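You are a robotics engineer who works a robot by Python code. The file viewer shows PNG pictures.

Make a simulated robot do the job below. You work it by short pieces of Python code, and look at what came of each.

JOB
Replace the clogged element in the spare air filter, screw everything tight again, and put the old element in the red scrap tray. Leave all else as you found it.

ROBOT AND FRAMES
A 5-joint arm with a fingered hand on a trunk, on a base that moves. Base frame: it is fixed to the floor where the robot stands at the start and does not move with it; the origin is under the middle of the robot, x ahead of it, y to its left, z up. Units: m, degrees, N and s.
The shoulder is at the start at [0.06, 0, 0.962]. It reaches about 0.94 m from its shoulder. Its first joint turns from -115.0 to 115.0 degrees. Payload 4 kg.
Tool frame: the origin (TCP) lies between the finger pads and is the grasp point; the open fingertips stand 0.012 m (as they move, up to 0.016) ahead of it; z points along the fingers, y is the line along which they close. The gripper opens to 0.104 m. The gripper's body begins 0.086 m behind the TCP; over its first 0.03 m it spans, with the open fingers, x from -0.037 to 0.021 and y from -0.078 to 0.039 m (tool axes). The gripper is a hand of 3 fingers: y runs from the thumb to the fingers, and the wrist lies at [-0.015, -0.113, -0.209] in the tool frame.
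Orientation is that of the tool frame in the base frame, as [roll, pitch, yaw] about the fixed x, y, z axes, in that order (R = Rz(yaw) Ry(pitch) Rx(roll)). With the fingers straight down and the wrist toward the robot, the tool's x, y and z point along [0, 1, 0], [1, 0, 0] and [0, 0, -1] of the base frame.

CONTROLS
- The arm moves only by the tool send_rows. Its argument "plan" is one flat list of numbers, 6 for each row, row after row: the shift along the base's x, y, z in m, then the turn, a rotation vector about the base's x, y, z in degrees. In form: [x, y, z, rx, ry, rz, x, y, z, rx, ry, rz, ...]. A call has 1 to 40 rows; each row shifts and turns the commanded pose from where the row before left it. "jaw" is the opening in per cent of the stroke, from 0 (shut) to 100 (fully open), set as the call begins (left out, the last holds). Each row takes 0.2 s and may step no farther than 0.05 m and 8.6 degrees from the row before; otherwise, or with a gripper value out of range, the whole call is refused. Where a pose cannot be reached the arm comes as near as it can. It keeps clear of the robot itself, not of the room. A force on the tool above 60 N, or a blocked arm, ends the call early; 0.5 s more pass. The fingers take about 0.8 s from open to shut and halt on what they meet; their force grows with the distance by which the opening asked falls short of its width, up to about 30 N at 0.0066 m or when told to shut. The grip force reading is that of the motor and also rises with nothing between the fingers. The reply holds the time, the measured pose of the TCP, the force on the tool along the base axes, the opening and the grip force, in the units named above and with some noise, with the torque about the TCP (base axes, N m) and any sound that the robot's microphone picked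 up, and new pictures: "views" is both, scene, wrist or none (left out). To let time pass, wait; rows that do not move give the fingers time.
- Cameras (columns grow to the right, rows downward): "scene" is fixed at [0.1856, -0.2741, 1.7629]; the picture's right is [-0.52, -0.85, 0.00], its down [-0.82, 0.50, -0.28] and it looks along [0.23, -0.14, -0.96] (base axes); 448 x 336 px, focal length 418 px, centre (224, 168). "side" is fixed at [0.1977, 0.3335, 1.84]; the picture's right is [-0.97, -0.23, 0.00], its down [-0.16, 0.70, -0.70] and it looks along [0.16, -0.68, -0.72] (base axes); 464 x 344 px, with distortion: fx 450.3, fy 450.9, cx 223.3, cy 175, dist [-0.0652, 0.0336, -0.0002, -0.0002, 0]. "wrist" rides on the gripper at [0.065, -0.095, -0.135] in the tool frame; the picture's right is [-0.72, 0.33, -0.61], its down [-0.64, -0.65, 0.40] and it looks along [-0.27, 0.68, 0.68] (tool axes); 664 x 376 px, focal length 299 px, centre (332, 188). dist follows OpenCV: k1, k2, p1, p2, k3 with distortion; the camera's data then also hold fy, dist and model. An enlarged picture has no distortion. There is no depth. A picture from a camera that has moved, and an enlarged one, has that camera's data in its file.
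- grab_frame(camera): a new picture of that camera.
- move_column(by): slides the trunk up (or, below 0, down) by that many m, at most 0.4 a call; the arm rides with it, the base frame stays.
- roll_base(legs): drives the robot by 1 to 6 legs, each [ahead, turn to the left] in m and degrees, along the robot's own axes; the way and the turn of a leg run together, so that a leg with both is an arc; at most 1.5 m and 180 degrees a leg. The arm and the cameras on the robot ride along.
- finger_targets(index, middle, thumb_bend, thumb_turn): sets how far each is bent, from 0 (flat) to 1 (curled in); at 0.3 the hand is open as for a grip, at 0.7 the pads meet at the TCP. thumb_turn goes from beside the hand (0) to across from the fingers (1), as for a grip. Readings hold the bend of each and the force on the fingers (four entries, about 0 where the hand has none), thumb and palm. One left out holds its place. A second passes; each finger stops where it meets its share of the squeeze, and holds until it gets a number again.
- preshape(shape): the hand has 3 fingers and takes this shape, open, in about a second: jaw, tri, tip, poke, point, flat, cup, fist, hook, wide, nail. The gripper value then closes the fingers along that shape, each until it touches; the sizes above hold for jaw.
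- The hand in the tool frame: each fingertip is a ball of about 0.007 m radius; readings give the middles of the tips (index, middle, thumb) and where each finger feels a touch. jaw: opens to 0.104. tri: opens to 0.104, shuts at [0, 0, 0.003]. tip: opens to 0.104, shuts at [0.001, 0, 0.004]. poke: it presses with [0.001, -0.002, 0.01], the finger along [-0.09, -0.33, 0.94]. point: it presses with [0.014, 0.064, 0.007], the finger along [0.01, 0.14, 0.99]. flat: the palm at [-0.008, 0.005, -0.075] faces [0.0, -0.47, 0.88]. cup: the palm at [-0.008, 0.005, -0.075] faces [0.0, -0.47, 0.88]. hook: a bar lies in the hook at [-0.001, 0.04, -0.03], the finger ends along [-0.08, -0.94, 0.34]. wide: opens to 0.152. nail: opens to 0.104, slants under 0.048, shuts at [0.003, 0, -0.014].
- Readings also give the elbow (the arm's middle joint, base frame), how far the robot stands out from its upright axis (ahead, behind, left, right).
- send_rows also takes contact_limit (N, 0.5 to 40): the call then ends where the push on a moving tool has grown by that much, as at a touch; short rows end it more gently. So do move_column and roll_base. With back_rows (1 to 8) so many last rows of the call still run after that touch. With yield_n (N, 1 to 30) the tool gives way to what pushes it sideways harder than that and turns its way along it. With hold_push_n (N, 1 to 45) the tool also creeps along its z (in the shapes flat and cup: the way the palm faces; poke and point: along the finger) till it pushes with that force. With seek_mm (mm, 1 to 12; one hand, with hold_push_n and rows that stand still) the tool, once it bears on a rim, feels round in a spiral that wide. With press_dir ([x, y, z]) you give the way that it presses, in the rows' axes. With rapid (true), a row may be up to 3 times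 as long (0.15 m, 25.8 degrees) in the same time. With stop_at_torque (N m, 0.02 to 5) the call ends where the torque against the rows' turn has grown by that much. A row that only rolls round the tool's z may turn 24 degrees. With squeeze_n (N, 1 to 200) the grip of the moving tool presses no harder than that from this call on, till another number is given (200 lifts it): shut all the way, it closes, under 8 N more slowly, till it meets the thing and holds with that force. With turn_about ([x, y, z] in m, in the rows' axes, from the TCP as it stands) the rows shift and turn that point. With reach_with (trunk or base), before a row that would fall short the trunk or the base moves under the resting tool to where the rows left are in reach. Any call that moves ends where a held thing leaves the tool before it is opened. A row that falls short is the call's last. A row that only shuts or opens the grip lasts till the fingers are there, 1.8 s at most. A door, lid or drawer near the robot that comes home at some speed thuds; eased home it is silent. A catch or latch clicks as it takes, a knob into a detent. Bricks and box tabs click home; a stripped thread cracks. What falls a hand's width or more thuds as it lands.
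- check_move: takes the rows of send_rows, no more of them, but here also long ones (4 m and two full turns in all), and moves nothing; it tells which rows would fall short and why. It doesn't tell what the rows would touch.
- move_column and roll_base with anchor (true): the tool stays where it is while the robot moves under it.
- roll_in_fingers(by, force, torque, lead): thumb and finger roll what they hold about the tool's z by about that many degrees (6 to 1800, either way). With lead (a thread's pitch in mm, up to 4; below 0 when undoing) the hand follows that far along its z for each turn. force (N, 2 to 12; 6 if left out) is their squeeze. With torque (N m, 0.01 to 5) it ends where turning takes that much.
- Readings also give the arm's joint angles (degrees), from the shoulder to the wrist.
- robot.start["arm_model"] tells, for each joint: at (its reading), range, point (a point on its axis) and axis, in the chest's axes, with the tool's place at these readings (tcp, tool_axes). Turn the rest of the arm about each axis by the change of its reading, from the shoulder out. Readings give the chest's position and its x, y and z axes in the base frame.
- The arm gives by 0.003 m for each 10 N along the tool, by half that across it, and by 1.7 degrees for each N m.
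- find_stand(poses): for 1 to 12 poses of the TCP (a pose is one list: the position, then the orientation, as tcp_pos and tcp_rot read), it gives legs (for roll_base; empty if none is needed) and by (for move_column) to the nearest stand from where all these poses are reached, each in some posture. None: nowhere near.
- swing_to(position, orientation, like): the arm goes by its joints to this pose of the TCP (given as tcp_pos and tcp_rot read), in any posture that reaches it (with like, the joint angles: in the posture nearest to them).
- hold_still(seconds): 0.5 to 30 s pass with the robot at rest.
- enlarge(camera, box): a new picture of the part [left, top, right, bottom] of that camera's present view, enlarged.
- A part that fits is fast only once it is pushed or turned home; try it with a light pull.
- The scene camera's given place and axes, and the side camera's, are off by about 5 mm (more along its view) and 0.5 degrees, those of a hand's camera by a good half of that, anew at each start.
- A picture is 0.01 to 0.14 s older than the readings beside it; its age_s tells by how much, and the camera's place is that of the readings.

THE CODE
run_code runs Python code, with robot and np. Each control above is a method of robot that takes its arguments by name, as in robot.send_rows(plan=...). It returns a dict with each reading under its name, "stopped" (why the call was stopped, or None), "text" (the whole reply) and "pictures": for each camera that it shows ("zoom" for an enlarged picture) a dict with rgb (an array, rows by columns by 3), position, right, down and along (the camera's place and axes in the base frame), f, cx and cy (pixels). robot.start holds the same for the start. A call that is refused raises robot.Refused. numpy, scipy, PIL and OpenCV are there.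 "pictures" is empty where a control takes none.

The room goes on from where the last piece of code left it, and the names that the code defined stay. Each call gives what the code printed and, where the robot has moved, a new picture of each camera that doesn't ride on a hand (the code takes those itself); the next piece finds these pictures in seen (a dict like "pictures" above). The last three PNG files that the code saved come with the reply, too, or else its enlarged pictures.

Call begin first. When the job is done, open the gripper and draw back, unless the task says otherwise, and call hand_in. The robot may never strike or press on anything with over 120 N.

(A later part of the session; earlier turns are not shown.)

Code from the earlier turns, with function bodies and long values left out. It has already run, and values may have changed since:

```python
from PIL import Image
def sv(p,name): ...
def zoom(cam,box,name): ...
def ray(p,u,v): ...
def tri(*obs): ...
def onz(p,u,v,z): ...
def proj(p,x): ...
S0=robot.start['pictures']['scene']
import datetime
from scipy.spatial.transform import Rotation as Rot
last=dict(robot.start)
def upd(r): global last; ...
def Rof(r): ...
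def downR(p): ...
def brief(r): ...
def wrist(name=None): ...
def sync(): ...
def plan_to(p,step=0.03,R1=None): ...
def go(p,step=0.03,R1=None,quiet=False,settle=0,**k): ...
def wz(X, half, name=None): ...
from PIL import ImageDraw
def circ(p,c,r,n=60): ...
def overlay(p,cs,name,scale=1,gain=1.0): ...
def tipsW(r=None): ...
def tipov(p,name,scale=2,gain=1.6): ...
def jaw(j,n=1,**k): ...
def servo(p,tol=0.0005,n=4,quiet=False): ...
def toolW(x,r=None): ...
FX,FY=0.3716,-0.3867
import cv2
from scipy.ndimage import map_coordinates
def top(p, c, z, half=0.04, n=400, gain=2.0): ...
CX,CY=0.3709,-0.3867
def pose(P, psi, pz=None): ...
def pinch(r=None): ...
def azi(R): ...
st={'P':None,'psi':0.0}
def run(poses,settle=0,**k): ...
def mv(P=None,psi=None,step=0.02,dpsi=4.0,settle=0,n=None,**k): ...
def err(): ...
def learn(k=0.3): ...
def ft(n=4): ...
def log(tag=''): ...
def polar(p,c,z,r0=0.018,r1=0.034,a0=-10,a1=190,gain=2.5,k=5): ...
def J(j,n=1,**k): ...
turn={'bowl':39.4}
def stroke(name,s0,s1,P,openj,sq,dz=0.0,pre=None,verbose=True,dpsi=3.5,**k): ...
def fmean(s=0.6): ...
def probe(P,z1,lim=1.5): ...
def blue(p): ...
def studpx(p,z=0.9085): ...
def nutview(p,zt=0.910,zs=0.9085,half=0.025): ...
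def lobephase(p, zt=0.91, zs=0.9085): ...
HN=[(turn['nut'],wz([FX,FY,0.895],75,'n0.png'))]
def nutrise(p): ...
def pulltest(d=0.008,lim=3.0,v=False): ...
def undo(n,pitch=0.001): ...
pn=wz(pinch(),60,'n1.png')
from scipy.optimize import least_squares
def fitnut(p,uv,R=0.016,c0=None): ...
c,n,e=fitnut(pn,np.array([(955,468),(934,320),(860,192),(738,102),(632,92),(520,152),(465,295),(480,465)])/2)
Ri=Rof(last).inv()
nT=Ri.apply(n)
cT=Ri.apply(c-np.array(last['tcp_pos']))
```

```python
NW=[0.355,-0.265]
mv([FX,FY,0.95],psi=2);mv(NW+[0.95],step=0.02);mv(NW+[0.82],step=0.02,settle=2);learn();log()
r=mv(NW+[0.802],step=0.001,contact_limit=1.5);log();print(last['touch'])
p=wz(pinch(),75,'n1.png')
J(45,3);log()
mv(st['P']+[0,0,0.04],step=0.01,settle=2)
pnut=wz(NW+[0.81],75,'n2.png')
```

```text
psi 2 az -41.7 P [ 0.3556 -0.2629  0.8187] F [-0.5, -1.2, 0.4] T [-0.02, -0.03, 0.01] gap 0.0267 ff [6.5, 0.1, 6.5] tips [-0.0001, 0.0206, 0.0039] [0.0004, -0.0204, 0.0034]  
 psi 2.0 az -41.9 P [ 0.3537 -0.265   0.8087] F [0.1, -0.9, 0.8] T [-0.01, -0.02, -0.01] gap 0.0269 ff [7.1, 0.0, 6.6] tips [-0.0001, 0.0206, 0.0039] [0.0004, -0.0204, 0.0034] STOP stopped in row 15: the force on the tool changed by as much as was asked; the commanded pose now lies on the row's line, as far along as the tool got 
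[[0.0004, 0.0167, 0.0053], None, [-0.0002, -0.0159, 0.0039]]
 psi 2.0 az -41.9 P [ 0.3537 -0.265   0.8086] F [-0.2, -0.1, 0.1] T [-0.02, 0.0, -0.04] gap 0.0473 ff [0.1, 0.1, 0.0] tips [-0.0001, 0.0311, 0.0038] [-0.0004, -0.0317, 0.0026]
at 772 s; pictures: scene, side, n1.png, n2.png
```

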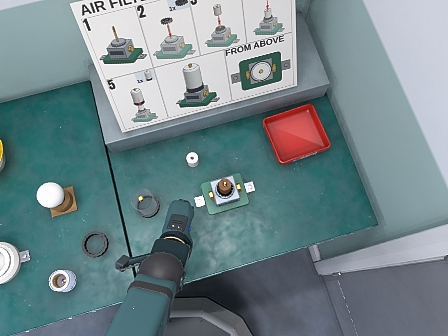

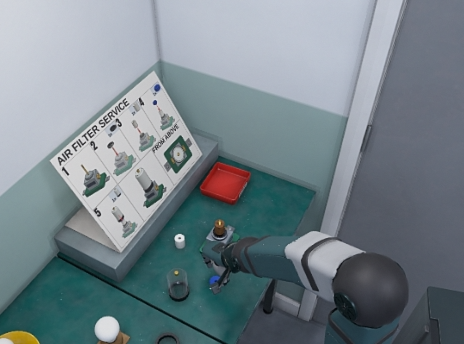

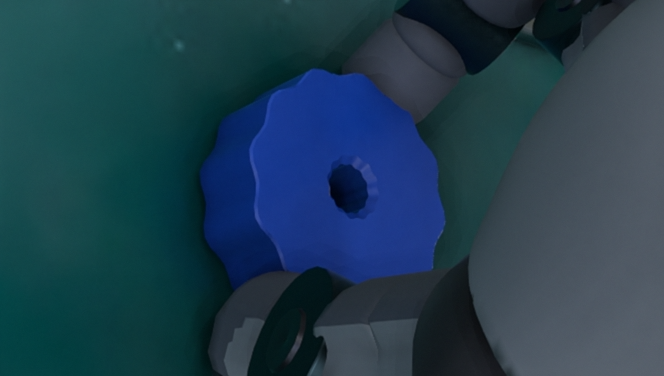

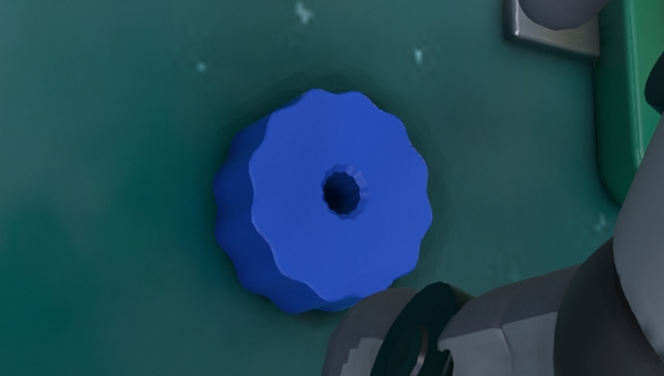

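```python
mv(NW+[0.96],psi=0);upd(robot.preshape(shape='jaw'));J(45,1)
PE=[0.3717+0.0012,-0.3867+0.0009,0.889]
mv([PE[0],PE[1],0.96]);mv([PE[0],PE[1],0.93],settle=1);learn()
mv(PE,step=0.004,contact_limit=3,settle=2);learn(0.5);mv(PE,settle=2);log('down')
pe0=wz([FX,FY,0.89],75,'n0.png')
J(0,3,squeeze_n=5);log('grip');print(last['fingertips'],last['touch']);ge=dict(last)
pe1=wz([FX,FY,0.89],75,'n1.png')
r=mv(st['P']+[0,0,0.015],step=0.0015,contact_limit=3,settle=1);log()
pe2=wz([FX,FY,0.89],75,'n2.png')
```

```text
down psi 0 az -52.7 P [ 0.3721 -0.385   0.8891] F [-0.4, 0.1, 0.8] T [0.0, 0.01, 0.0] gap 0.0468 ff [0.0, 0.1, 0.0] tips [0.0058, 0.0316, 0.0034] [-0.0002, -0.0301, 0.0034]  
grip psi 0 az -52.7 P [ 0.3722 -0.3851  0.8892] F [0.6, -0.1, 0.5] T [-0.02, -0.01, -0.01] gap 0.0194 ff [3.1, 1.1, 3.8] tips [0.0056, 0.0177, 0.004] [0.0001, -0.018, 0.0029]  
[[0.0056, 0.0177, 0.004], [-0.0111, 0.0163, 0.004], [0.0001, -0.018, 0.0029]] [[0.0041, 0.0127, 0.0042], [-0.0073, 0.0116, 0.0035], [0.0007, -0.0123, 0.0031]]
 psi 0 az -52.7 P [ 0.3731 -0.3839  0.9022] F [0.3, -0.2, 0.2] T [-0.02, -0.02, 0.01] gap 0.0189 ff [4.0, 1.6, 4.8] tips [0.0056, 0.0177, 0.004] [0.0009, -0.0193, 0.0027]
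at 788 s; pictures: scene, side, n0.png, n1.png, n2.png
```

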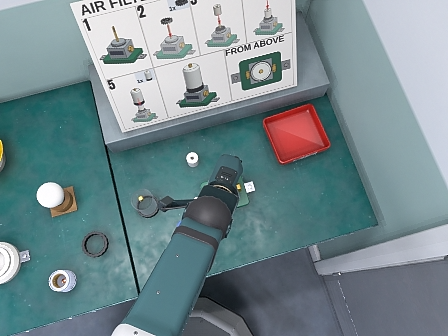

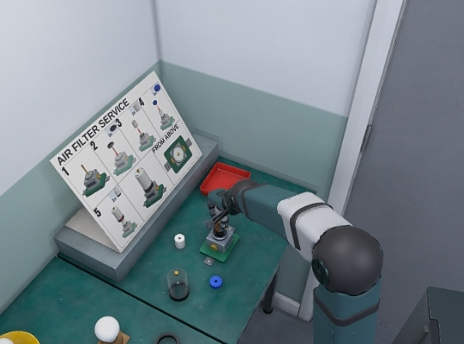

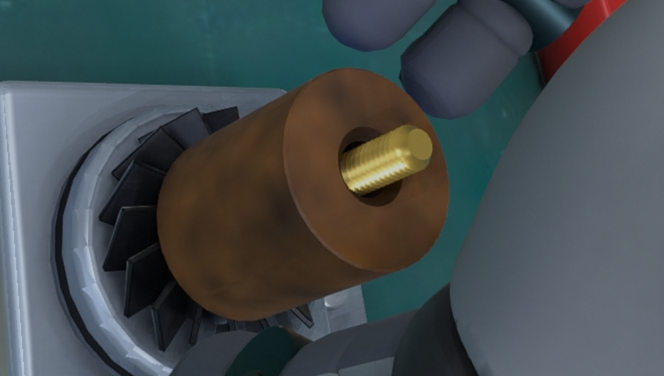

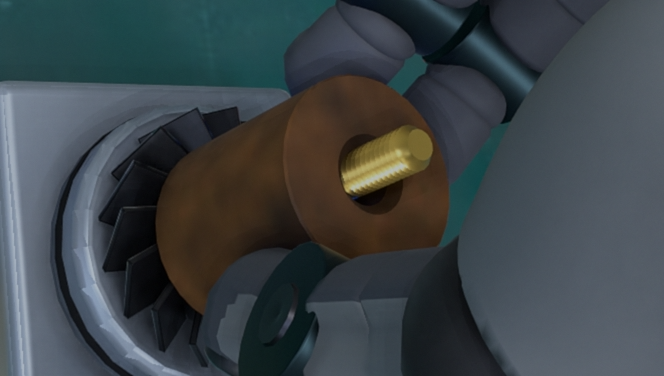

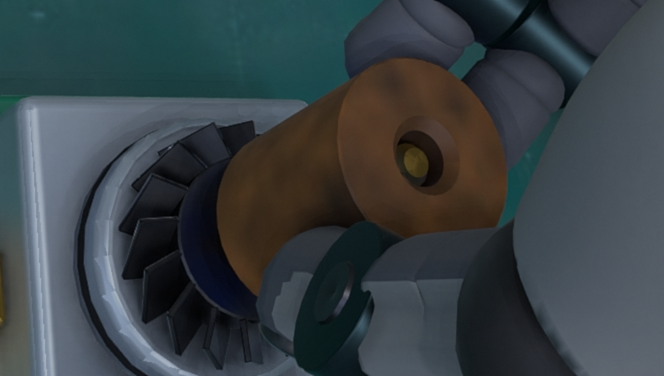

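```python
r=mv(st['P']+[0,0,0.030],step=0.002,contact_limit=3,settle=2);log()
pe3=wz([FX,FY,0.915],75,'n0.png')
if not r['stopped']:
    mv(st['P']+[0,0,0.035],step=0.01,settle=2);log()
    w=wrist('w1.png')
    for uv in [(297,133),(262,117),(312,101),(331,148),(281,165)]: print(onz(S0,*uv,0.81))
```

```text
psi 0 az -52.7 P [ 0.3731 -0.3846  0.934 ] F [0.7, 0.5, 0.3] T [-0.01, 0.01, -0.01] gap 0.0198 ff [3.8, 1.3, 4.9] tips [0.0052, 0.0162, 0.0042] [0.0002, -0.0196, 0.0033]  
 psi 0 az -52.7 P [ 0.3728 -0.3854  0.9684] F [0.1, -0.2, 0.7] T [0.04, -0.02, 0.03] gap 0.0198 ff [3.7, 1.5, 4.8] tips [0.0052, 0.0162, 0.0042] [0.0002, -0.0196, 0.0033]  
[ 0.4007 -0.6141  0.81  ]
[ 0.4803 -0.5646  0.81  ]
[ 0.4512 -0.6936  0.81  ]
[ 0.3262 -0.662   0.81  ]
[ 0.3537 -0.5361  0.81  ]
at 793 s; pictures: scene, side, n0.png, w1.png
```

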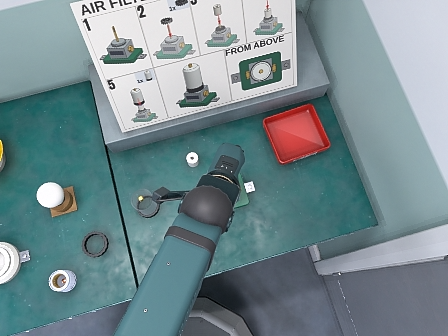

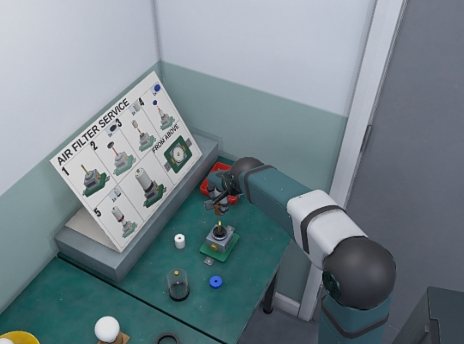

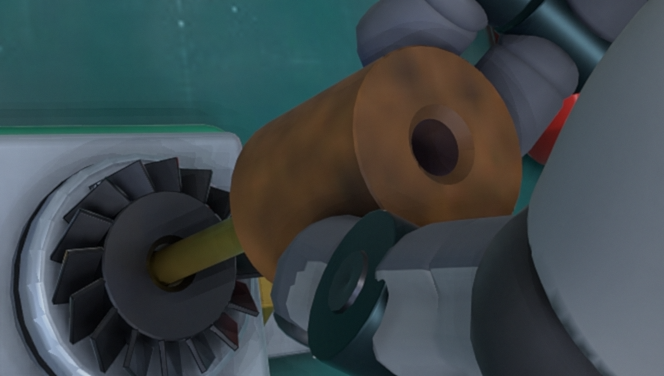

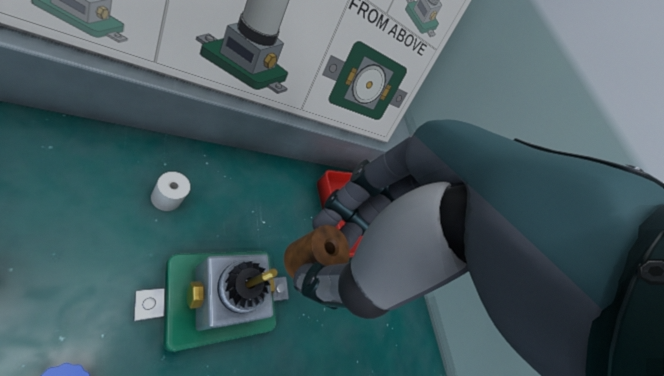

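```python
TW=[0.399,-0.604]
mv(TW+[0.965],step=0.02);mv(TW+[0.88],step=0.015,settle=2);log()
w=wrist('w1.png')
```

```text
psi 0 az -62.0 P [ 0.3969 -0.6018  0.8786] F [-0.2, 0.0, -0.2] T [0.01, 0.0, 0.02] gap 0.0198 ff [3.7, 1.4, 4.8] tips [0.0052, 0.0162, 0.0042] [0.0002, -0.0196, 0.0033]
at 797 s; pictures: scene, side, w1.png
```

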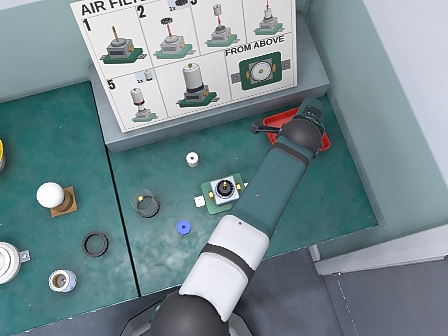

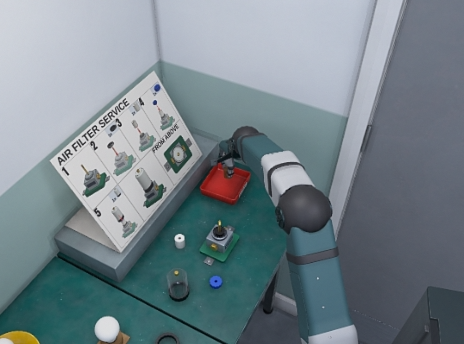

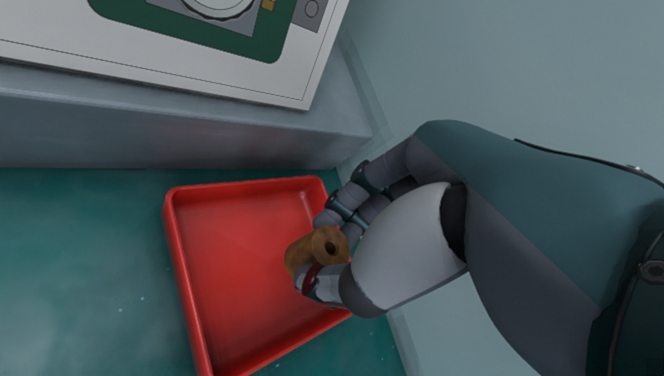

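```python
mv(TW+[0.838],step=0.008,contact_limit=3);log()
r=mv(TW+[0.815],step=0.0015,contact_limit=1.8);log()
if r['stopped']:
    J(42,3);log()
    mv(st['P']+[0,0,0.06],step=0.01,settle=1)
    w=wrist('w1.png')
```

```text
psi 0 az -61.9 P [ 0.4003 -0.603   0.8359] F [0.5, -0.7, -0.9] T [-0.03, -0.04, -0.01] gap 0.0198 ff [3.7, 1.5, 4.8] tips [0.0052, 0.0162, 0.0042] [0.0002, -0.0196, 0.0033]  
 psi 0.0 az -61.9 P [ 0.3995 -0.6035  0.8248] F [0.2, -0.3, 1.9] T [0.01, 0.0, 0.02] gap 0.0203 ff [3.9, 1.7, 5.1] tips [0.0052, 0.0162, 0.0042] [0.0002, -0.0196, 0.0033] STOP stopped in row 11: the force on the tool changed by as much as was asked; the commanded pose now lies on the row's line, as far along as the tool got 
 psi 0.0 az -61.9 P [ 0.3996 -0.6036  0.8245] F [0.1, -0.1, -0.1] T [-0.03, -0.01, 0.02] gap 0.0431 ff [0.0, 0.0, 0.0] tips [0.0065, 0.0289, 0.0048] [0.0004, -0.0302, 0.0029]
at 805 s; pictures: scene, side, w1.png
```

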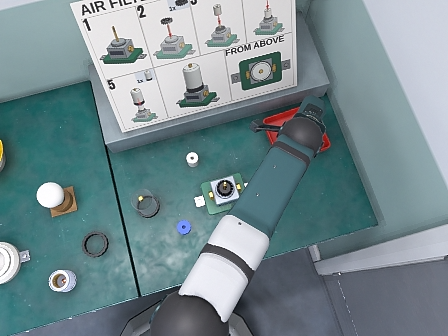

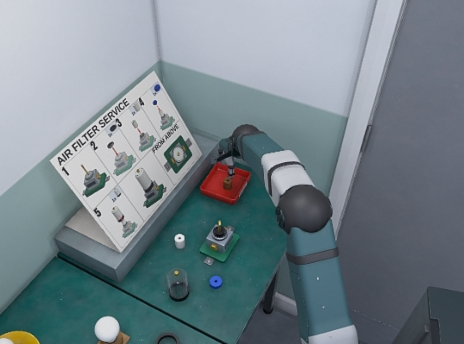

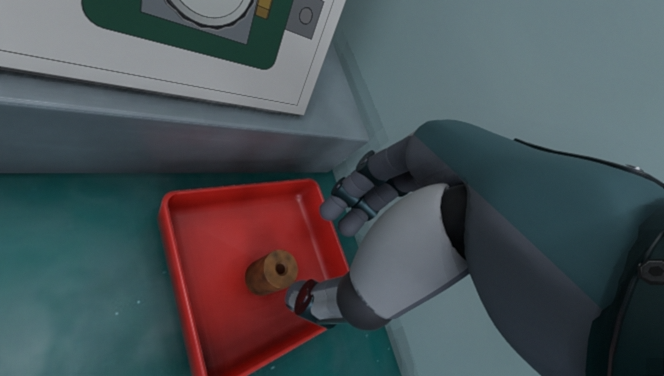

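```python
mv(TW+[0.96]);mv([0.44,-0.35,0.96],step=0.02,settle=3);learn()
w=wrist('w1.png');wA=w
ea=wz([0.48,-0.3645,0.815],60,'e0.png')
```

```text
at 810 s; pictures: scene, side, w1.png, e0.png
```

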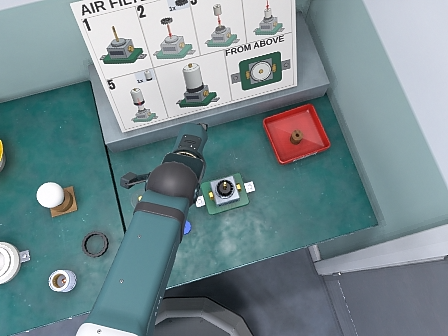

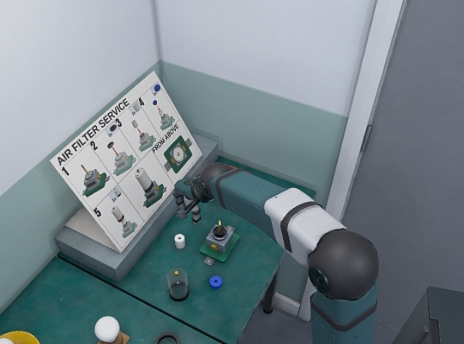

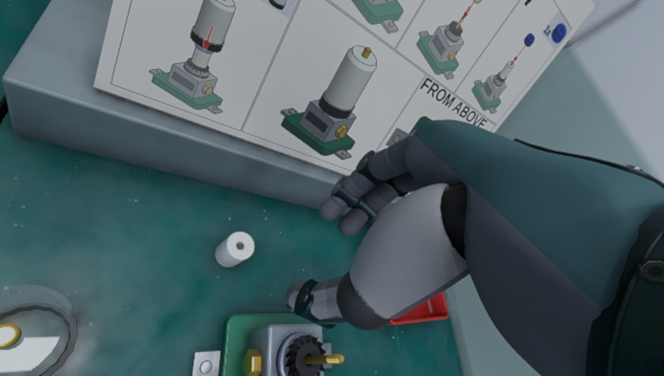

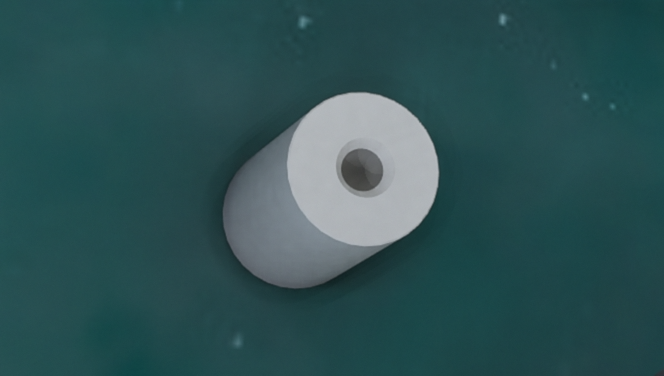

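```python
a=onz(wA,14,133,0.798);b=onz(wA,315,208,0.798);print(a,b)
ec=onz(ea,365,167,0.829);print(ec)
d=(b-a)[:2];d/=np.linalg.norm(d);nrm=np.array([-d[1],d[0]]);print('normal',nrm,'clear',(a-ec)[:2]@nrm)
for z in (0.84,0.85,0.86,0.87): print(z,onz(wA,3,80,z),(onz(wA,3,80,z)-a)[:2]@nrm,'sheet',(onz(wA,94,87,z)-a)[:2]@nrm)
```

```text
[ 0.6017 -0.2087  0.798 ] [ 0.5243 -0.4928  0.798 ]
[ 0.4798 -0.3647  0.829 ]
normal [ 0.96483432 -0.26285877] clear 0.07660733568117967
0.84 [ 0.6196 -0.2057  0.84  ] 0.016481958039229937 sheet 0.038027309541112116
0.85 [ 0.6118 -0.207   0.85  ] 0.009297966734981488 sheet 0.030001864524278787
0.86 [ 0.6041 -0.2082  0.86  ] 0.002184172985881477 sheet 0.02209918881652218
0.87 [ 0.5963 -0.2095  0.87  ] -0.004999818318366865 sheet 0.014073743799688853
at 810 s; pictures: none, as the robot has not moved
```

```python
PE2=[0.4814,-0.3637,0.8205]
J(42,1)
mv([PE2[0],PE2[1],0.90],step=0.015);mv([PE2[0],PE2[1],0.86],step=0.008,contact_limit=3,settle=1);learn()
mv(PE2,step=0.004,contact_limit=3,settle=2);learn(0.5);mv(PE2,settle=2);log('down')
q0=wz(pinch(),75,'n0.png')
J(0,3,squeeze_n=6);log('grip');print(last['fingertips'],last['touch'])
q1=wz(pinch(),75,'n1.png')
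r=mv(st['P']+[0,0,0.03],step=0.004,settle=2);log()
q2=wz(pinch(),75,'n2.png')
```

```text
down psi 0.0 az -42.6 P [ 0.4797 -0.3647  0.8207] F [-0.2, -0.1, -0.1] T [-0.05, -0.03, 0.0] gap 0.0431 ff [0.0, 0.0, 0.0] tips [0.0065, 0.0289, 0.0048] [0.0004, -0.0302, 0.0029]  
grip psi 0.0 az -42.6 P [ 0.4797 -0.3648  0.8207] F [-0.9, 0.0, -0.4] T [-0.02, 0.03, -0.02] gap 0.0 ff [0.0, 0.1, 0.0] tips [0.0058, 0.0052, 0.004] [-0.0001, -0.0048, 0.0034]  
Traceback (most recent call last):
  File "code47", line 7, in <module>
    J(0,3,squeeze_n=6);log('grip');print(last['fingertips'],last['touch'])
                                                            ~~~~^^^^^^^^^
KeyError: 'touch'
at 819 s; pictures: scene, side, n0.png
```

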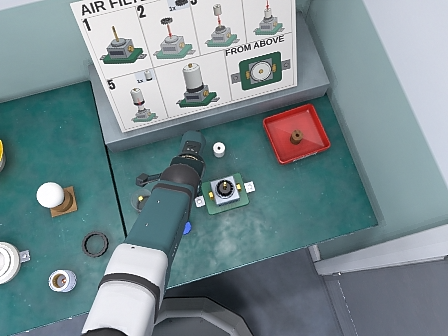

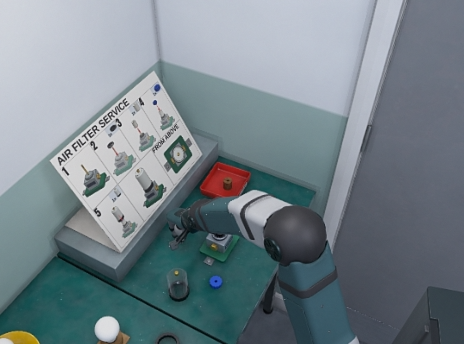

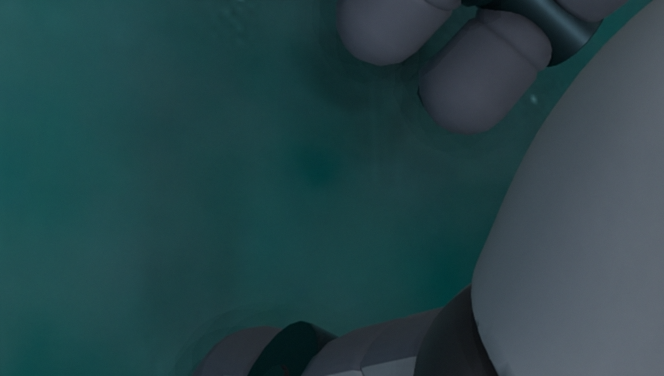

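```python
print(last['text'])
J(42,2)
mv([PE2[0],PE2[1],0.90],step=0.01,settle=2)
g=onz(seen['scene'],219.5,147,0.821);print(g)
w=wrist('w1.png')
ea=wz([g[0],g[1],0.815],70,'e0.png')
z1=zoom('scene',[170,120,270,215],'z1.png')
```

```text
clock: 819.1
tcp_pos: [0.4797, -0.3648, 0.8247]
tcp_rot: [179.9, 0.0, 47.4]
wrist_force: [-0.9, 0.0, -0.4]
mean force: [-0.03, 0.05, -0.04]
wrist_torque: [-0.02, 0.03, -0.02]
finger_gap: 0.0
grip_force: 6.4
shape: jaw
bend: [0.7, 0.71, 0.7, 1.0]
finger forces: [0.0, 0.1, 0.0, 0.1, 0.0, 0.0]
fingertips: [[0.0058, 0.0052, 0.004], [-0.011, 0.0018, 0.0039], [-0.0001, -0.0048, 0.0034]]
joint angles: [42.4, 22.9, 0.0, 112.5, 0.0, 7.6, 0.2]
elbow: [0.1822, -0.1107, 1.2581]
joints allow a turn about the tool's z of: [0.0, 0.0]
trunk travel left (down, up): [-0.475, 0.515]
robot x, y, heading: [-0.0009, 0.001, 0.0]
stands out: [0.523, 0.286, 0.326, 0.409]
chest position: [-0.0003, -0.0008, 0.963]
chest axes: [[1.0, 0.0, 0.0], [0.0, 1.0, 0.0], [0.0, 0.0, 1.0]]
[ 0.4653 -0.4333  0.821 ]
z1.png (336, 448, 3) {'position': array([ 0.1856, -0.2741,  1.7629]), 'right': array([-0.5234, -0.8521,  0.    ]), 'down': array([-0.8191,  0.5032, -0.2754]), 'along': array([ 0.2346, -0.1441, -0.9613]), 'f': 1480.1, 'cx': 238.1, 'cy': 169.8, 'age_s': 0.126}
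at 823 s; pictures: scene, side, w1.png, e0.png, z1.png
```

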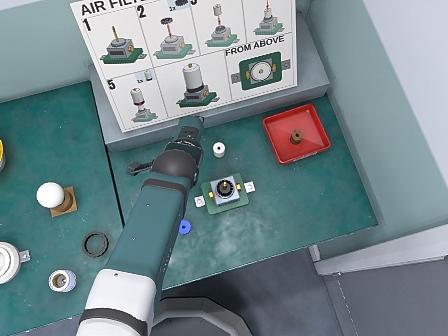

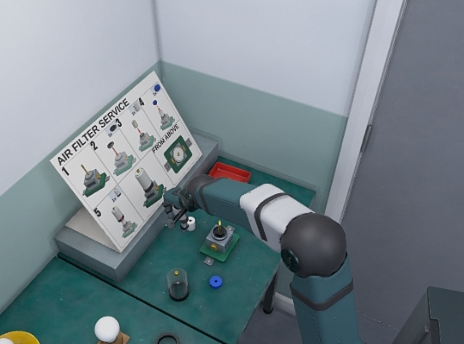

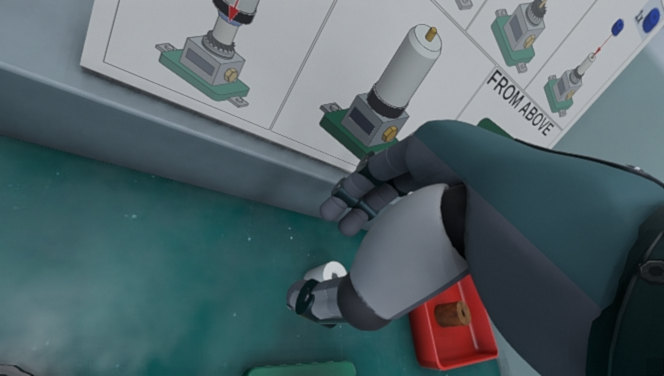

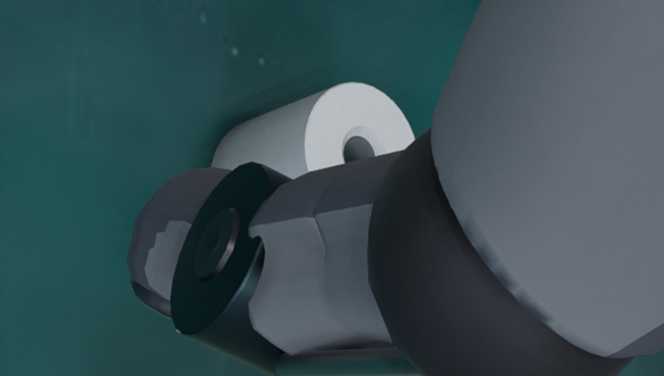

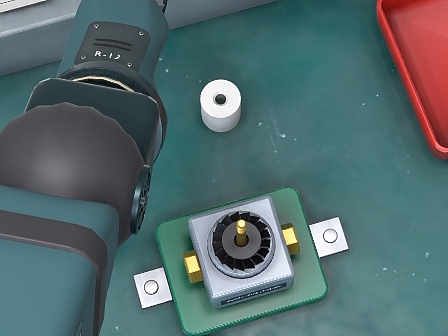

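```python
def whitetop(p):
    a=np.asarray(p['rgb']).astype(float);g=a.mean(2)
    thr=np.percentile(g,99.5)*0.9
    m=((g>thr)&(np.ptp(a,axis=2)<25)).astype(np.uint8)
    cs,_=cv2.findContours(m,cv2.RETR_EXTERNAL,cv2.CHAIN_APPROX_NONE);c=max(cs,key=cv2.contourArea)[:,0,:]+0.5
    return c
def fitcirc(p,pts,z):
    W=np.array([ray(p,u,v)[0]+ray(p,u,v)[1]*(z-p['position'][2])/ray(p,u,v)[1][2] for u,v in pts])[:,:2]
    f=lambda x:np.hypot(*(W-x[:2]).T)-x[2]
    s=least_squares(f,np.r_[W.mean(0),0.013],loss='soft_l1',f_scale=0.0002,x_scale=0.001)
    return s.x.round(4),round(float(np.median(abs(f(s.x)))),5)
mv([0.4655,-0.4325,0.90],step=0.015);mv([0.4655,-0.4325,0.865],step=0.008,contact_limit=3,settle=3);learn();log()
ea=wz([0.464,-0.433,0.82],75,'e0.png')
print(fitcirc(ea,whitetop(ea),0.829))
```

```text
psi 0.0 az -48.4 P [ 0.4647 -0.4318  0.8642] F [-0.5, 0.0, -0.5] T [0.01, -0.01, -0.02] gap 0.0417 ff [0.1, 0.0, 0.1] tips [0.0058, 0.0284, 0.0041] [0.0, -0.0293, 0.0024]  
(array([ 0.4687, -0.4312,  0.0135]), 6e-05)
at 826 s; pictures: scene, side, e0.png
```

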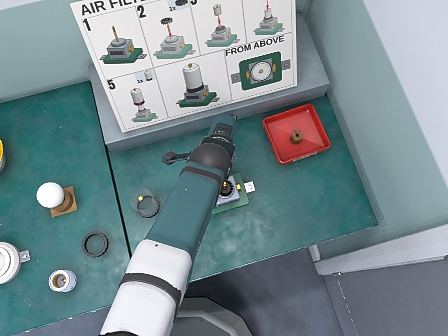

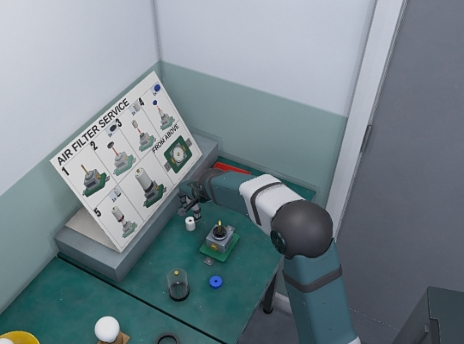

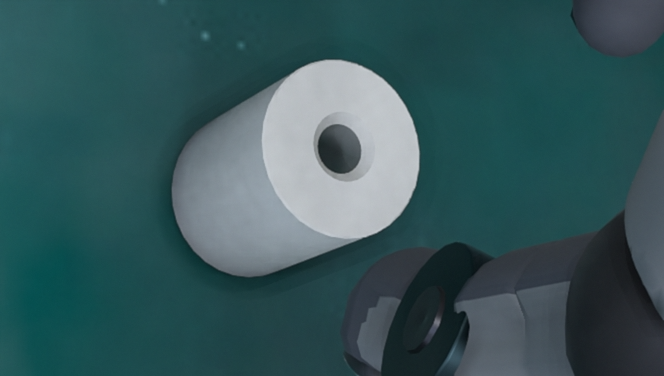

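```python
PE2=[0.4687+0.0007+0.0011,-0.4312+0.001,0.8205]
mv([PE2[0],PE2[1],0.86],settle=1);learn()
mv(PE2,step=0.004,contact_limit=3,settle=2);learn(0.5);mv(PE2,settle=2);log('down')
q0=wz(pinch(),75,'n0.png')
c,e=fitcirc(q0,whitetop(q0),0.829);off=Rof(last).inv().apply([c[0]-pinch()[0],c[1]-pinch()[1],0]);print(c,e,off.round(4))
if np.linalg.norm(off)<0.005 and abs(c[2]-0.0135)<0.001:
    J(0,3,squeeze_n=6);log('grip');print(last['fingertips'],last.get('touch'))
    q1=wz(pinch(),75,'n1.png');gq1=dict(last)
    r=mv(st['P']+[0,0,0.03],step=0.004,settle=2);log()
    q2=wz(pinch(),75,'n2.png')
```

```text
down psi 0.0 az -47.9 P [ 0.4692 -0.4296  0.8196] F [0.4, 0.0, 0.9] T [-0.02, 0.02, 0.01] gap 0.0417 ff [0.0, 0.1, 0.0] tips [0.0058, 0.0284, 0.0041] [0.0, -0.0293, 0.0024]  
[ 0.47   -0.4317  0.0122] 0.00104 [-0.0008  0.0021  0.    ]
at 830 s; pictures: scene, side, n0.png
```

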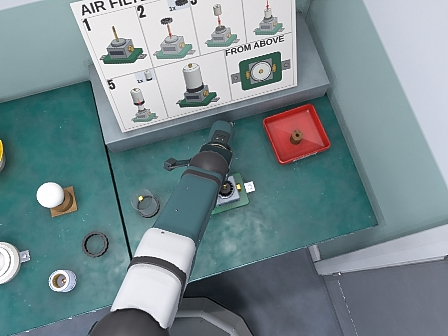

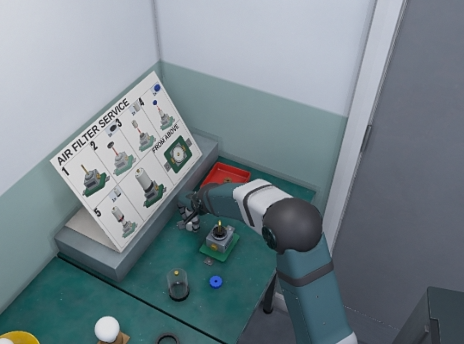

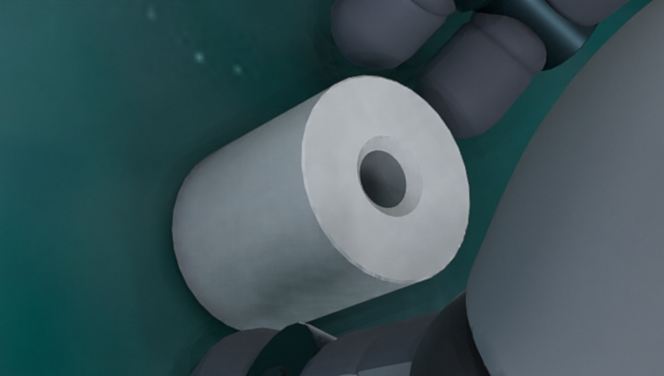

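```python
yh=Rof(last).apply([0,1,0]);xh=Rof(last).apply([1,0,0])
mv(st['P']+0.002*yh*[1,1,0]+0.0005*xh*[1,1,0],settle=2);log()
q0=wz(pinch(),75,'n0.png')
J(0,3,squeeze_n=6);log('grip');print(last['fingertips'],last.get('touch'))
q1=wz(pinch(),75,'n1.png');gq1=dict(last)
r=mv(st['P']+[0,0,0.03],step=0.004,settle=2);log()
q2=wz(pinch(),75,'n2.png');gq2=dict(last)
```

```text
psi 0.0 az -47.9 P [ 0.4715 -0.4313  0.8208] F [-0.4, 0.1, 0.1] T [0.01, -0.02, 0.0] gap 0.0417 ff [0.1, 0.1, 0.0] tips [0.0058, 0.0284, 0.0041] [0.0, -0.0293, 0.0024]  
grip psi 0.0 az -47.9 P [ 0.4715 -0.4314  0.8211] F [0.1, 0.6, 0.6] T [0.0, 0.0, -0.01] gap 0.0185 ff [3.4, 1.2, 4.5] tips [0.0063, 0.0172, 0.0052] [0.0, -0.0193, 0.0029]  
[[0.0063, 0.0172, 0.0052], [-0.0108, 0.0148, 0.0043], [0.0, -0.0193, 0.0029]] [[0.0036, 0.0114, 0.0046], [-0.0077, 0.0098, 0.0037], [-0.0017, -0.0143, 0.0036]]
 psi 0.0 az -47.9 P [ 0.4701 -0.4301  0.8493] F [-1.0, -0.6, -0.3] T [0.01, 0.0, 0.01] gap 0.0193 ff [4.6, 2.2, 6.1] tips [0.0056, 0.0157, 0.0037] [-0.0008, -0.0195, 0.0029]
at 835 s; pictures: scene, side, n0.png, n1.png, n2.png
```

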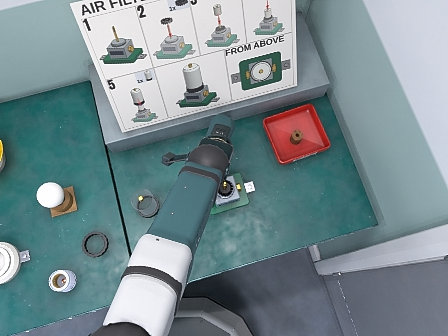

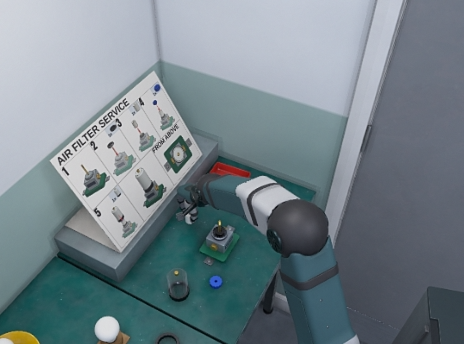

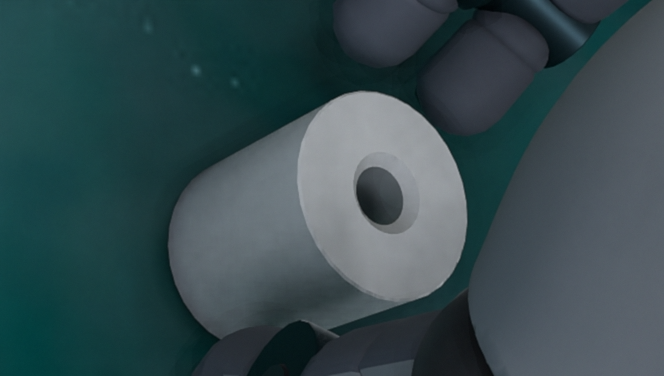

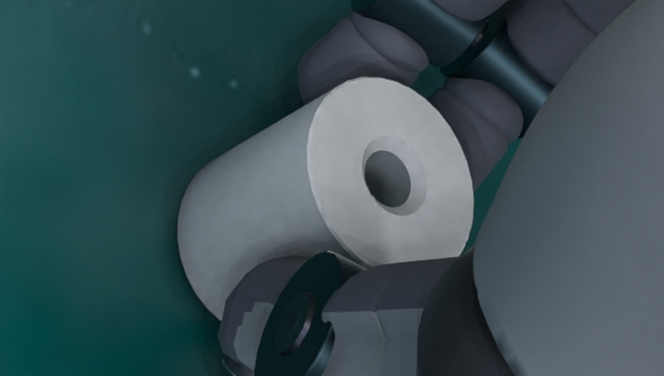

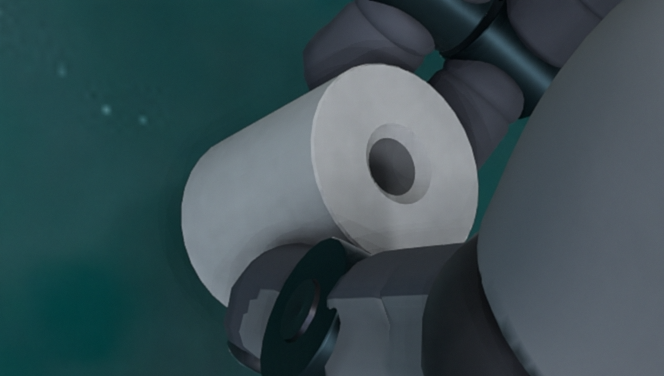

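```python
def projN(p,X):
    P=np.asarray(X)-p['position'];zz=P@p['along']
    return np.stack([p['cx']+p['f']*(P@p['right'])/zz,p['cy']+p['f']*(P@p['down'])/zz],-1)
def ring(c,Rm,r,h,a):
    return c+Rm.apply(np.stack([r*np.cos(a),r*np.sin(a),np.full_like(a,h)],1))
def fitrings(p,c0,rings,okfun=None,tilt=True,its=(14,8,4,3),rv0=(0,0),name=None,gain=1.4):
    # rings: (radius, height, a0, a1); angles in world degrees
    img=cv2.GaussianBlur(np.asarray(p['rgb']).astype(np.float32),(0,0),1.0)
    x=np.r_[c0,rv0]
    def pts(x,dr=0):
        Rm=Rot.from_rotvec([x[3],x[4],0])
        return np.vstack([projN(p,ring(x[:3],Rm,r+dr,h,np.radians(np.arange(a0,a1,3.0)))) for r,h,a0,a1 in rings])
    def tang(x):
        Rm=Rot.from_rotvec([x[3],x[4],0])
        return np.vstack([projN(p,ring(x[:3],Rm,r,h,np.radians(np.arange(a0,a1,3.0)+0.5))) for r,h,a0,a1 in rings])-pts(x)
    for w in its:
        U=pts(x);T=tang(x);T/=np.linalg.norm(T,axis=1)[:,None];Nn=np.stack([T[:,1],-T[:,0]],1)
        s=np.arange(-w,w+.01,0.25);S=U[:,None,:]+s[None,:,None]*Nn[:,None,:]
        pr=np.stack([map_coordinates(img[...,k],[S[...,1]-0.5,S[...,0]-0.5],order=1,mode='nearest') for k in range(3)],-1)
        g=np.linalg.norm(np.gradient(pr,axis=1),axis=2);Q=U+s[g.argmax(1)][:,None]*Nn
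        ok=(g.max(1)>0.3)&(Q[:,0]>2)&(Q[:,0]<661)&(Q[:,1]>2)&(Q[:,1]<373)
        if okfun: ok&=okfun(Q)
        def res(y):
            xx=np.r_[y,x[len(y):]];return ((pts(xx)-Q)*Nn).sum(1)[ok]
        k=5 if tilt else 3
        sol=least_squares(res,x[:k],loss='soft_l1',f_scale=0.5,x_scale=[.001,.001,.001,.01,.01][:k]);x=np.r_[sol.x,x[k:]]
    if name:
        im=Image.fromarray(np.clip(np.asarray(p['rgb']).astype(float)*gain,0,255).astype(np.uint8)).resize((1328,752),Image.BICUBIC);d=ImageDraw.Draw(im)
        for u,v in pts(x)*2: d.ellipse([u-1,v-1,u+1,v+1],fill='red')
        for u,v in Q[ok]*2: d.point([u,v],fill='lime')
        im.save(name)
    return x[:3],Rot.from_rotvec([x[3],x[4],0]).apply([0,0,1]),float(np.median(abs(sol.fun)))
# on the table (free standing, upright) first, then in the hand
c0=onz(q0,387,191,0.829)
print(fitrings(q0,c0,[(0.0135,0,0,360),(0.0135,-0.031,30,130)],name='o0.png'))
c0=onz(q2,398,163,pinch()[2]+0.009)
cE,nE,e=fitrings(q2,c0,[(0.0135,0,-130,110),(0.0135,-0.031,30,120)],name='o1.png');print(cE,nE,e)
Ri=Rof(last).inv();cET=Ri.apply(cE-np.array(last['tcp_pos']));nET=Ri.apply(nE);print(cET,nET,'bottom',cET-0.031*nET)
```

```text
(array([ 0.46791124, -0.43013025,  0.83199461]), array([ 2.29052441e-03, -9.16432538e-04,  9.99996957e-01]), 0.24728311724658208)
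[ 0.46952026 -0.43117017  0.86203323] [ 0.00710646 -0.00372871  0.9999678 ] 0.23840063744235568
[-0.00113238  0.00043586 -0.00873375] [ 0.00451827  0.01102144 -0.99992905] bottom [-1.27244536e-03  9.41982568e-05  2.22640490e-02]
at 835 s; pictures: o0.png, o1.png
```

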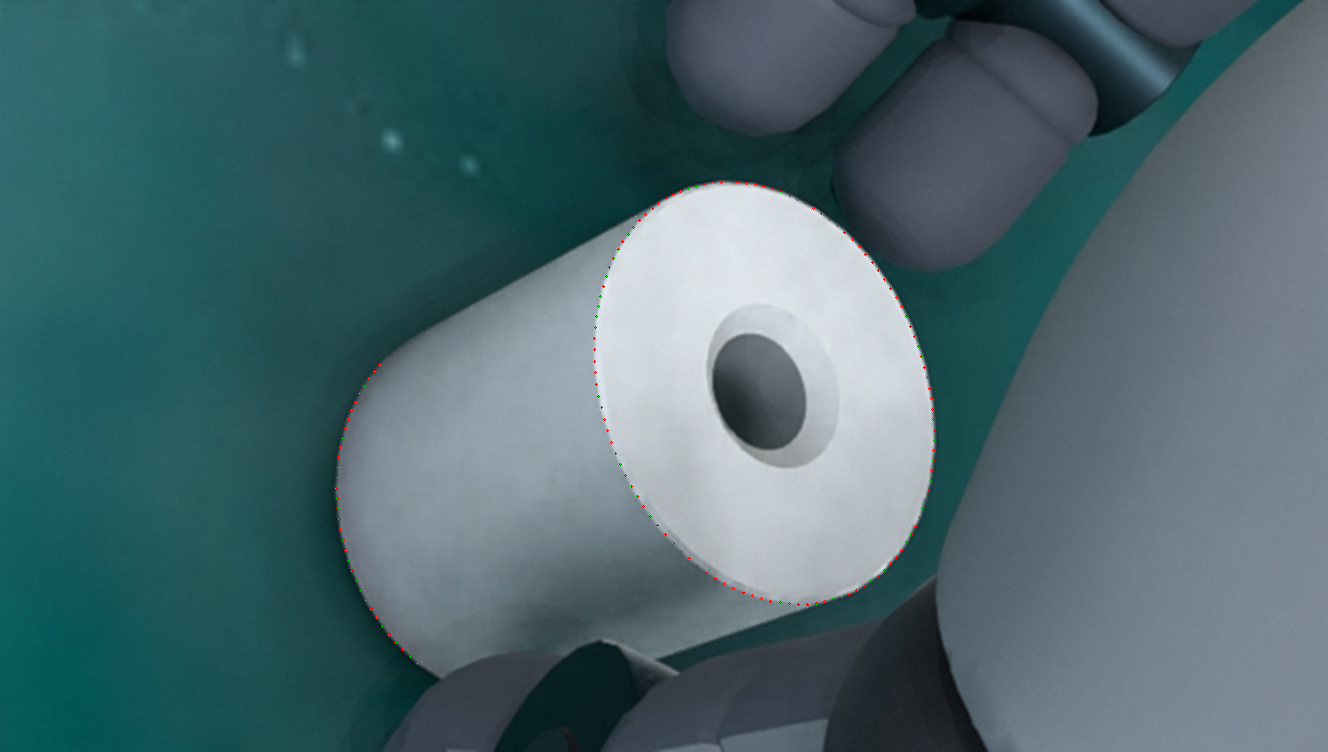

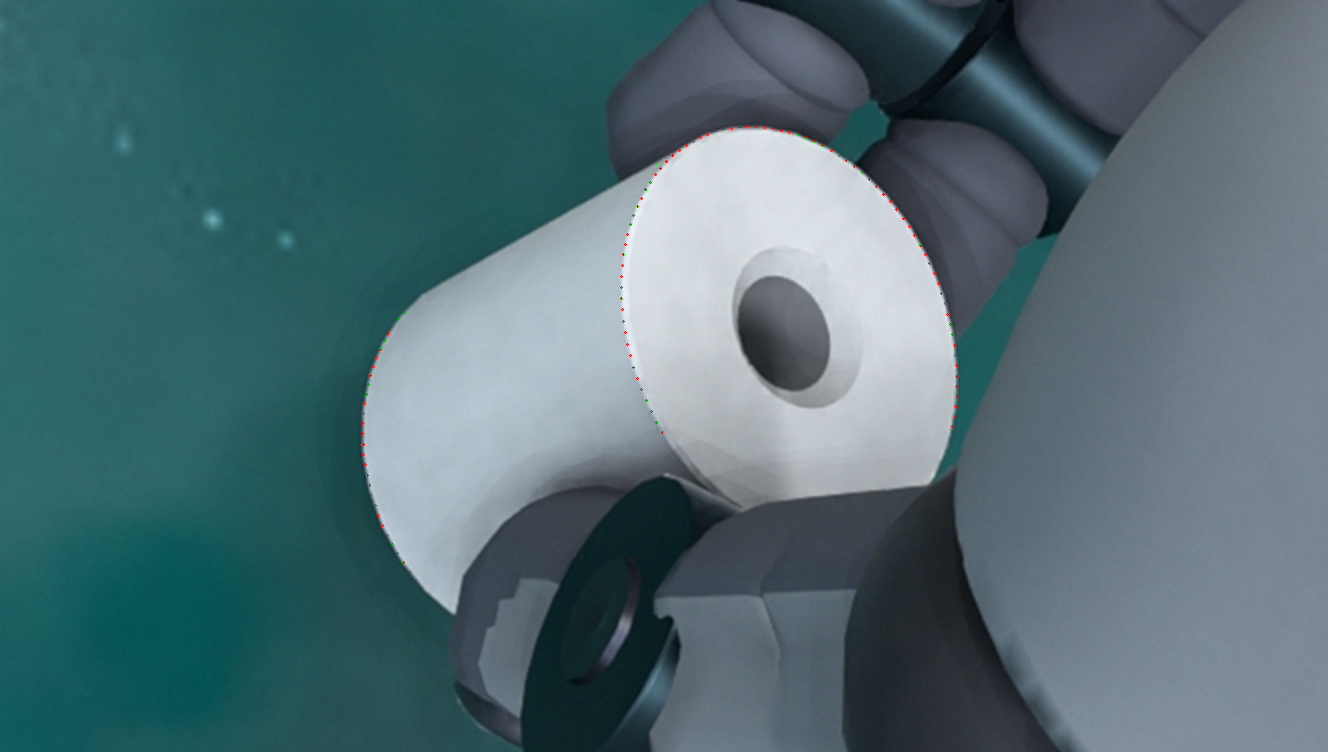

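```python
mv([0.47,-0.43,0.955],step=0.015);mv([0.372,-0.386,0.955],step=0.015);mv([0.372,-0.386,0.938],step=0.004,contact_limit=2,settle=3);learn();log()
q3=wz([FX,FY,0.905],85,'n0.png')
overlay(q3,[([CX,CY,0.868],0.0135,'red'),([CX,CY,0.857],0.0215,'yellow')],'o0.png',2,2.0)
```

```text
psi 0.0 az -52.8 P [ 0.372  -0.3869  0.9376] F [0.6, -0.2, 0.0] T [-0.03, 0.01, -0.04] gap 0.0193 ff [4.6, 1.9, 5.8] tips [0.0056, 0.0157, 0.0037] [-0.0001, -0.0183, 0.0037]
at 841 s; pictures: scene, side, n0.png, o0.png
```

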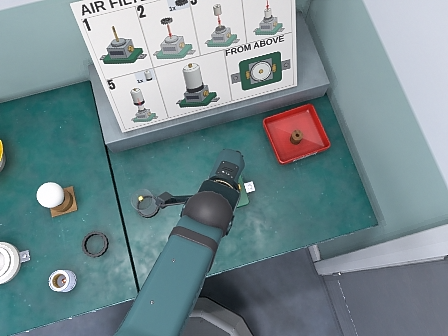

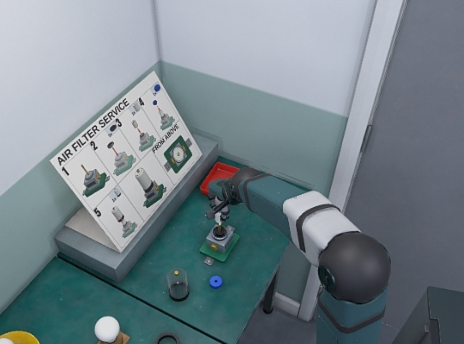

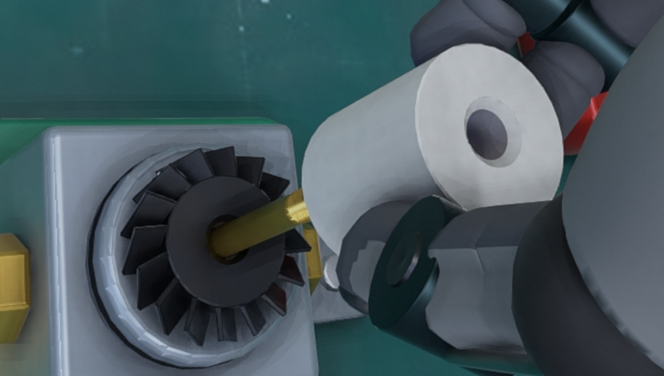

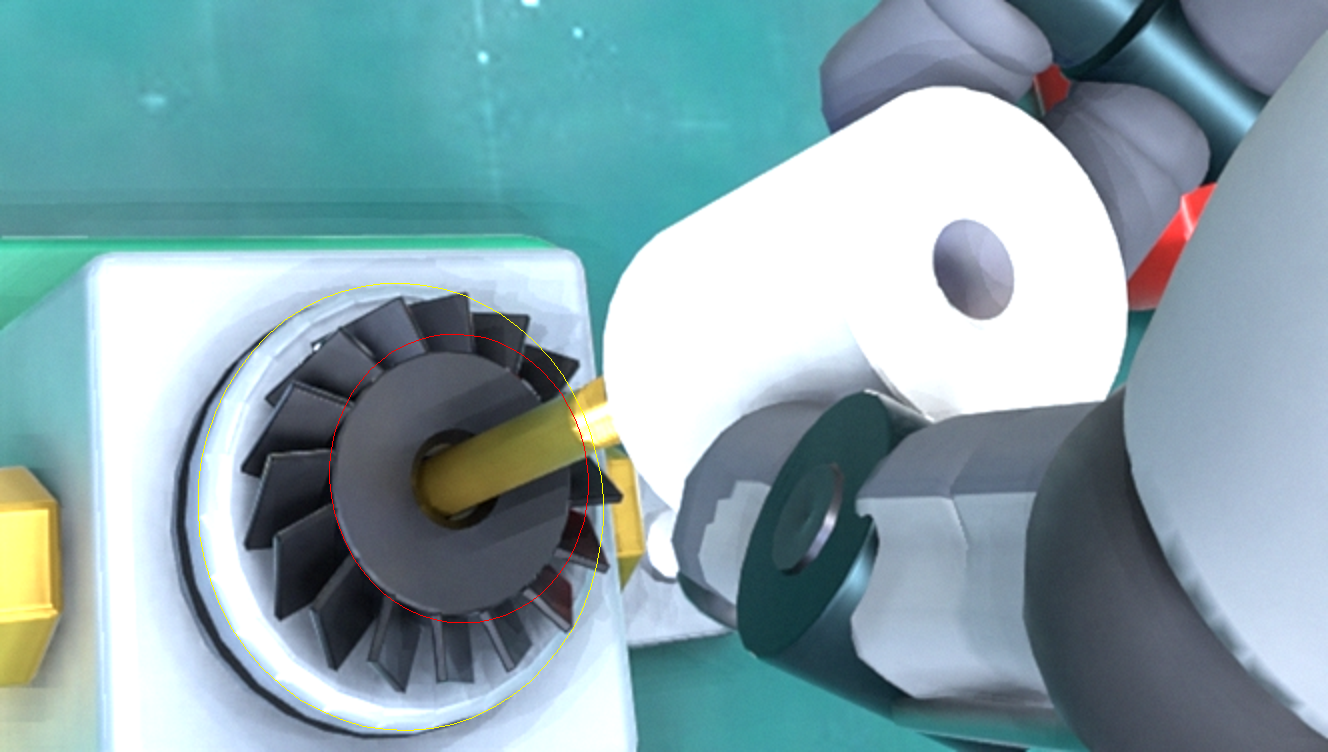

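```python
def elemfit(p,uv,z):
    return fitrings(p,onz(p,*uv,z),[(0.0135,0,-130,100),(0.0135,-0.031,30,110)])
for p,uv,hub in [(q3,(493,131),(226,241)),(pe3,(442,143),(170,263))]:
    c,n,e=elemfit(p,uv,0.948);bt=c-0.031*n
    h=fitrings(p,onz(p,*hub,0.869),[(0.0125,0,0,360)],tilt=False,its=(6,3,2))
    print('bottom',bt.round(4),n.round(3),e,'hub',onz(p,*hub,0.869),h[0].round(4),h[2])
```

```text
bottom [ 0.369  -0.3866  0.9168] [ 0.014 -0.003  1.   ] 0.23127988263077764 hub [ 0.3707 -0.3847  0.869 ] [ 0.3708 -0.388   0.8638] 0.5354362643788981
bottom [ 0.3703 -0.3846  0.9121] [0.017 0.011 1.   ] 0.23948088631940606 hub [ 0.3711 -0.3844  0.869 ] [ 0.3708 -0.3873  0.8643] 0.7461557702686631
at 841 s; pictures: none, as the robot has not moved
```

```python
def offE():
    p=wz([FX,FY,0.905],85,'n0.png')
    c,n,e=fitrings(p,toolW(cET),[(0.0135,0,-130,100),(0.0135,-0.031,30,110)]);bt=c-0.031*n
    h=fitrings(p,np.array([0.3707,-0.3855,0.869]),[(0.0124,0,0,360)],tilt=False,its=(9,5,3,2),name='o0.png',gain=2)
    hh=onz(p,*proj(p,h[0]),0.869)
    d=(hh-bt)[:2];print('offset',(d*1000).round(1),'bottom',bt.round(4),round(e,2),round(h[2],2));return d
mv(st['P']+[0.0014,0.0018,-0.002],settle=3);d=offE()
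if np.linalg.norm(d)>0.0009 and np.linalg.norm(d)<0.004:
    mv(st['P']+[d[0]*0.7,d[1]*0.7,-0.001],settle=3);d=offE()
log()
```

```text
offset [ 0.5 -0.9] bottom [ 0.3696 -0.3843  0.916 ] 0.22 0.5
offset [ 1.1 -8.9] bottom [ 0.3689 -0.3763  0.9277] 0.64 0.54
 psi 0.0 az -52.5 P [ 0.3737 -0.3852  0.9343] F [0.4, 0.3, 0.9] T [0.01, -0.02, -0.01] gap 0.0193 ff [4.6, 1.9, 5.8] tips [0.0056, 0.0157, 0.0037] [-0.0001, -0.0183, 0.0037]
at 842 s; pictures: scene, side, n0.png, o0.png
```

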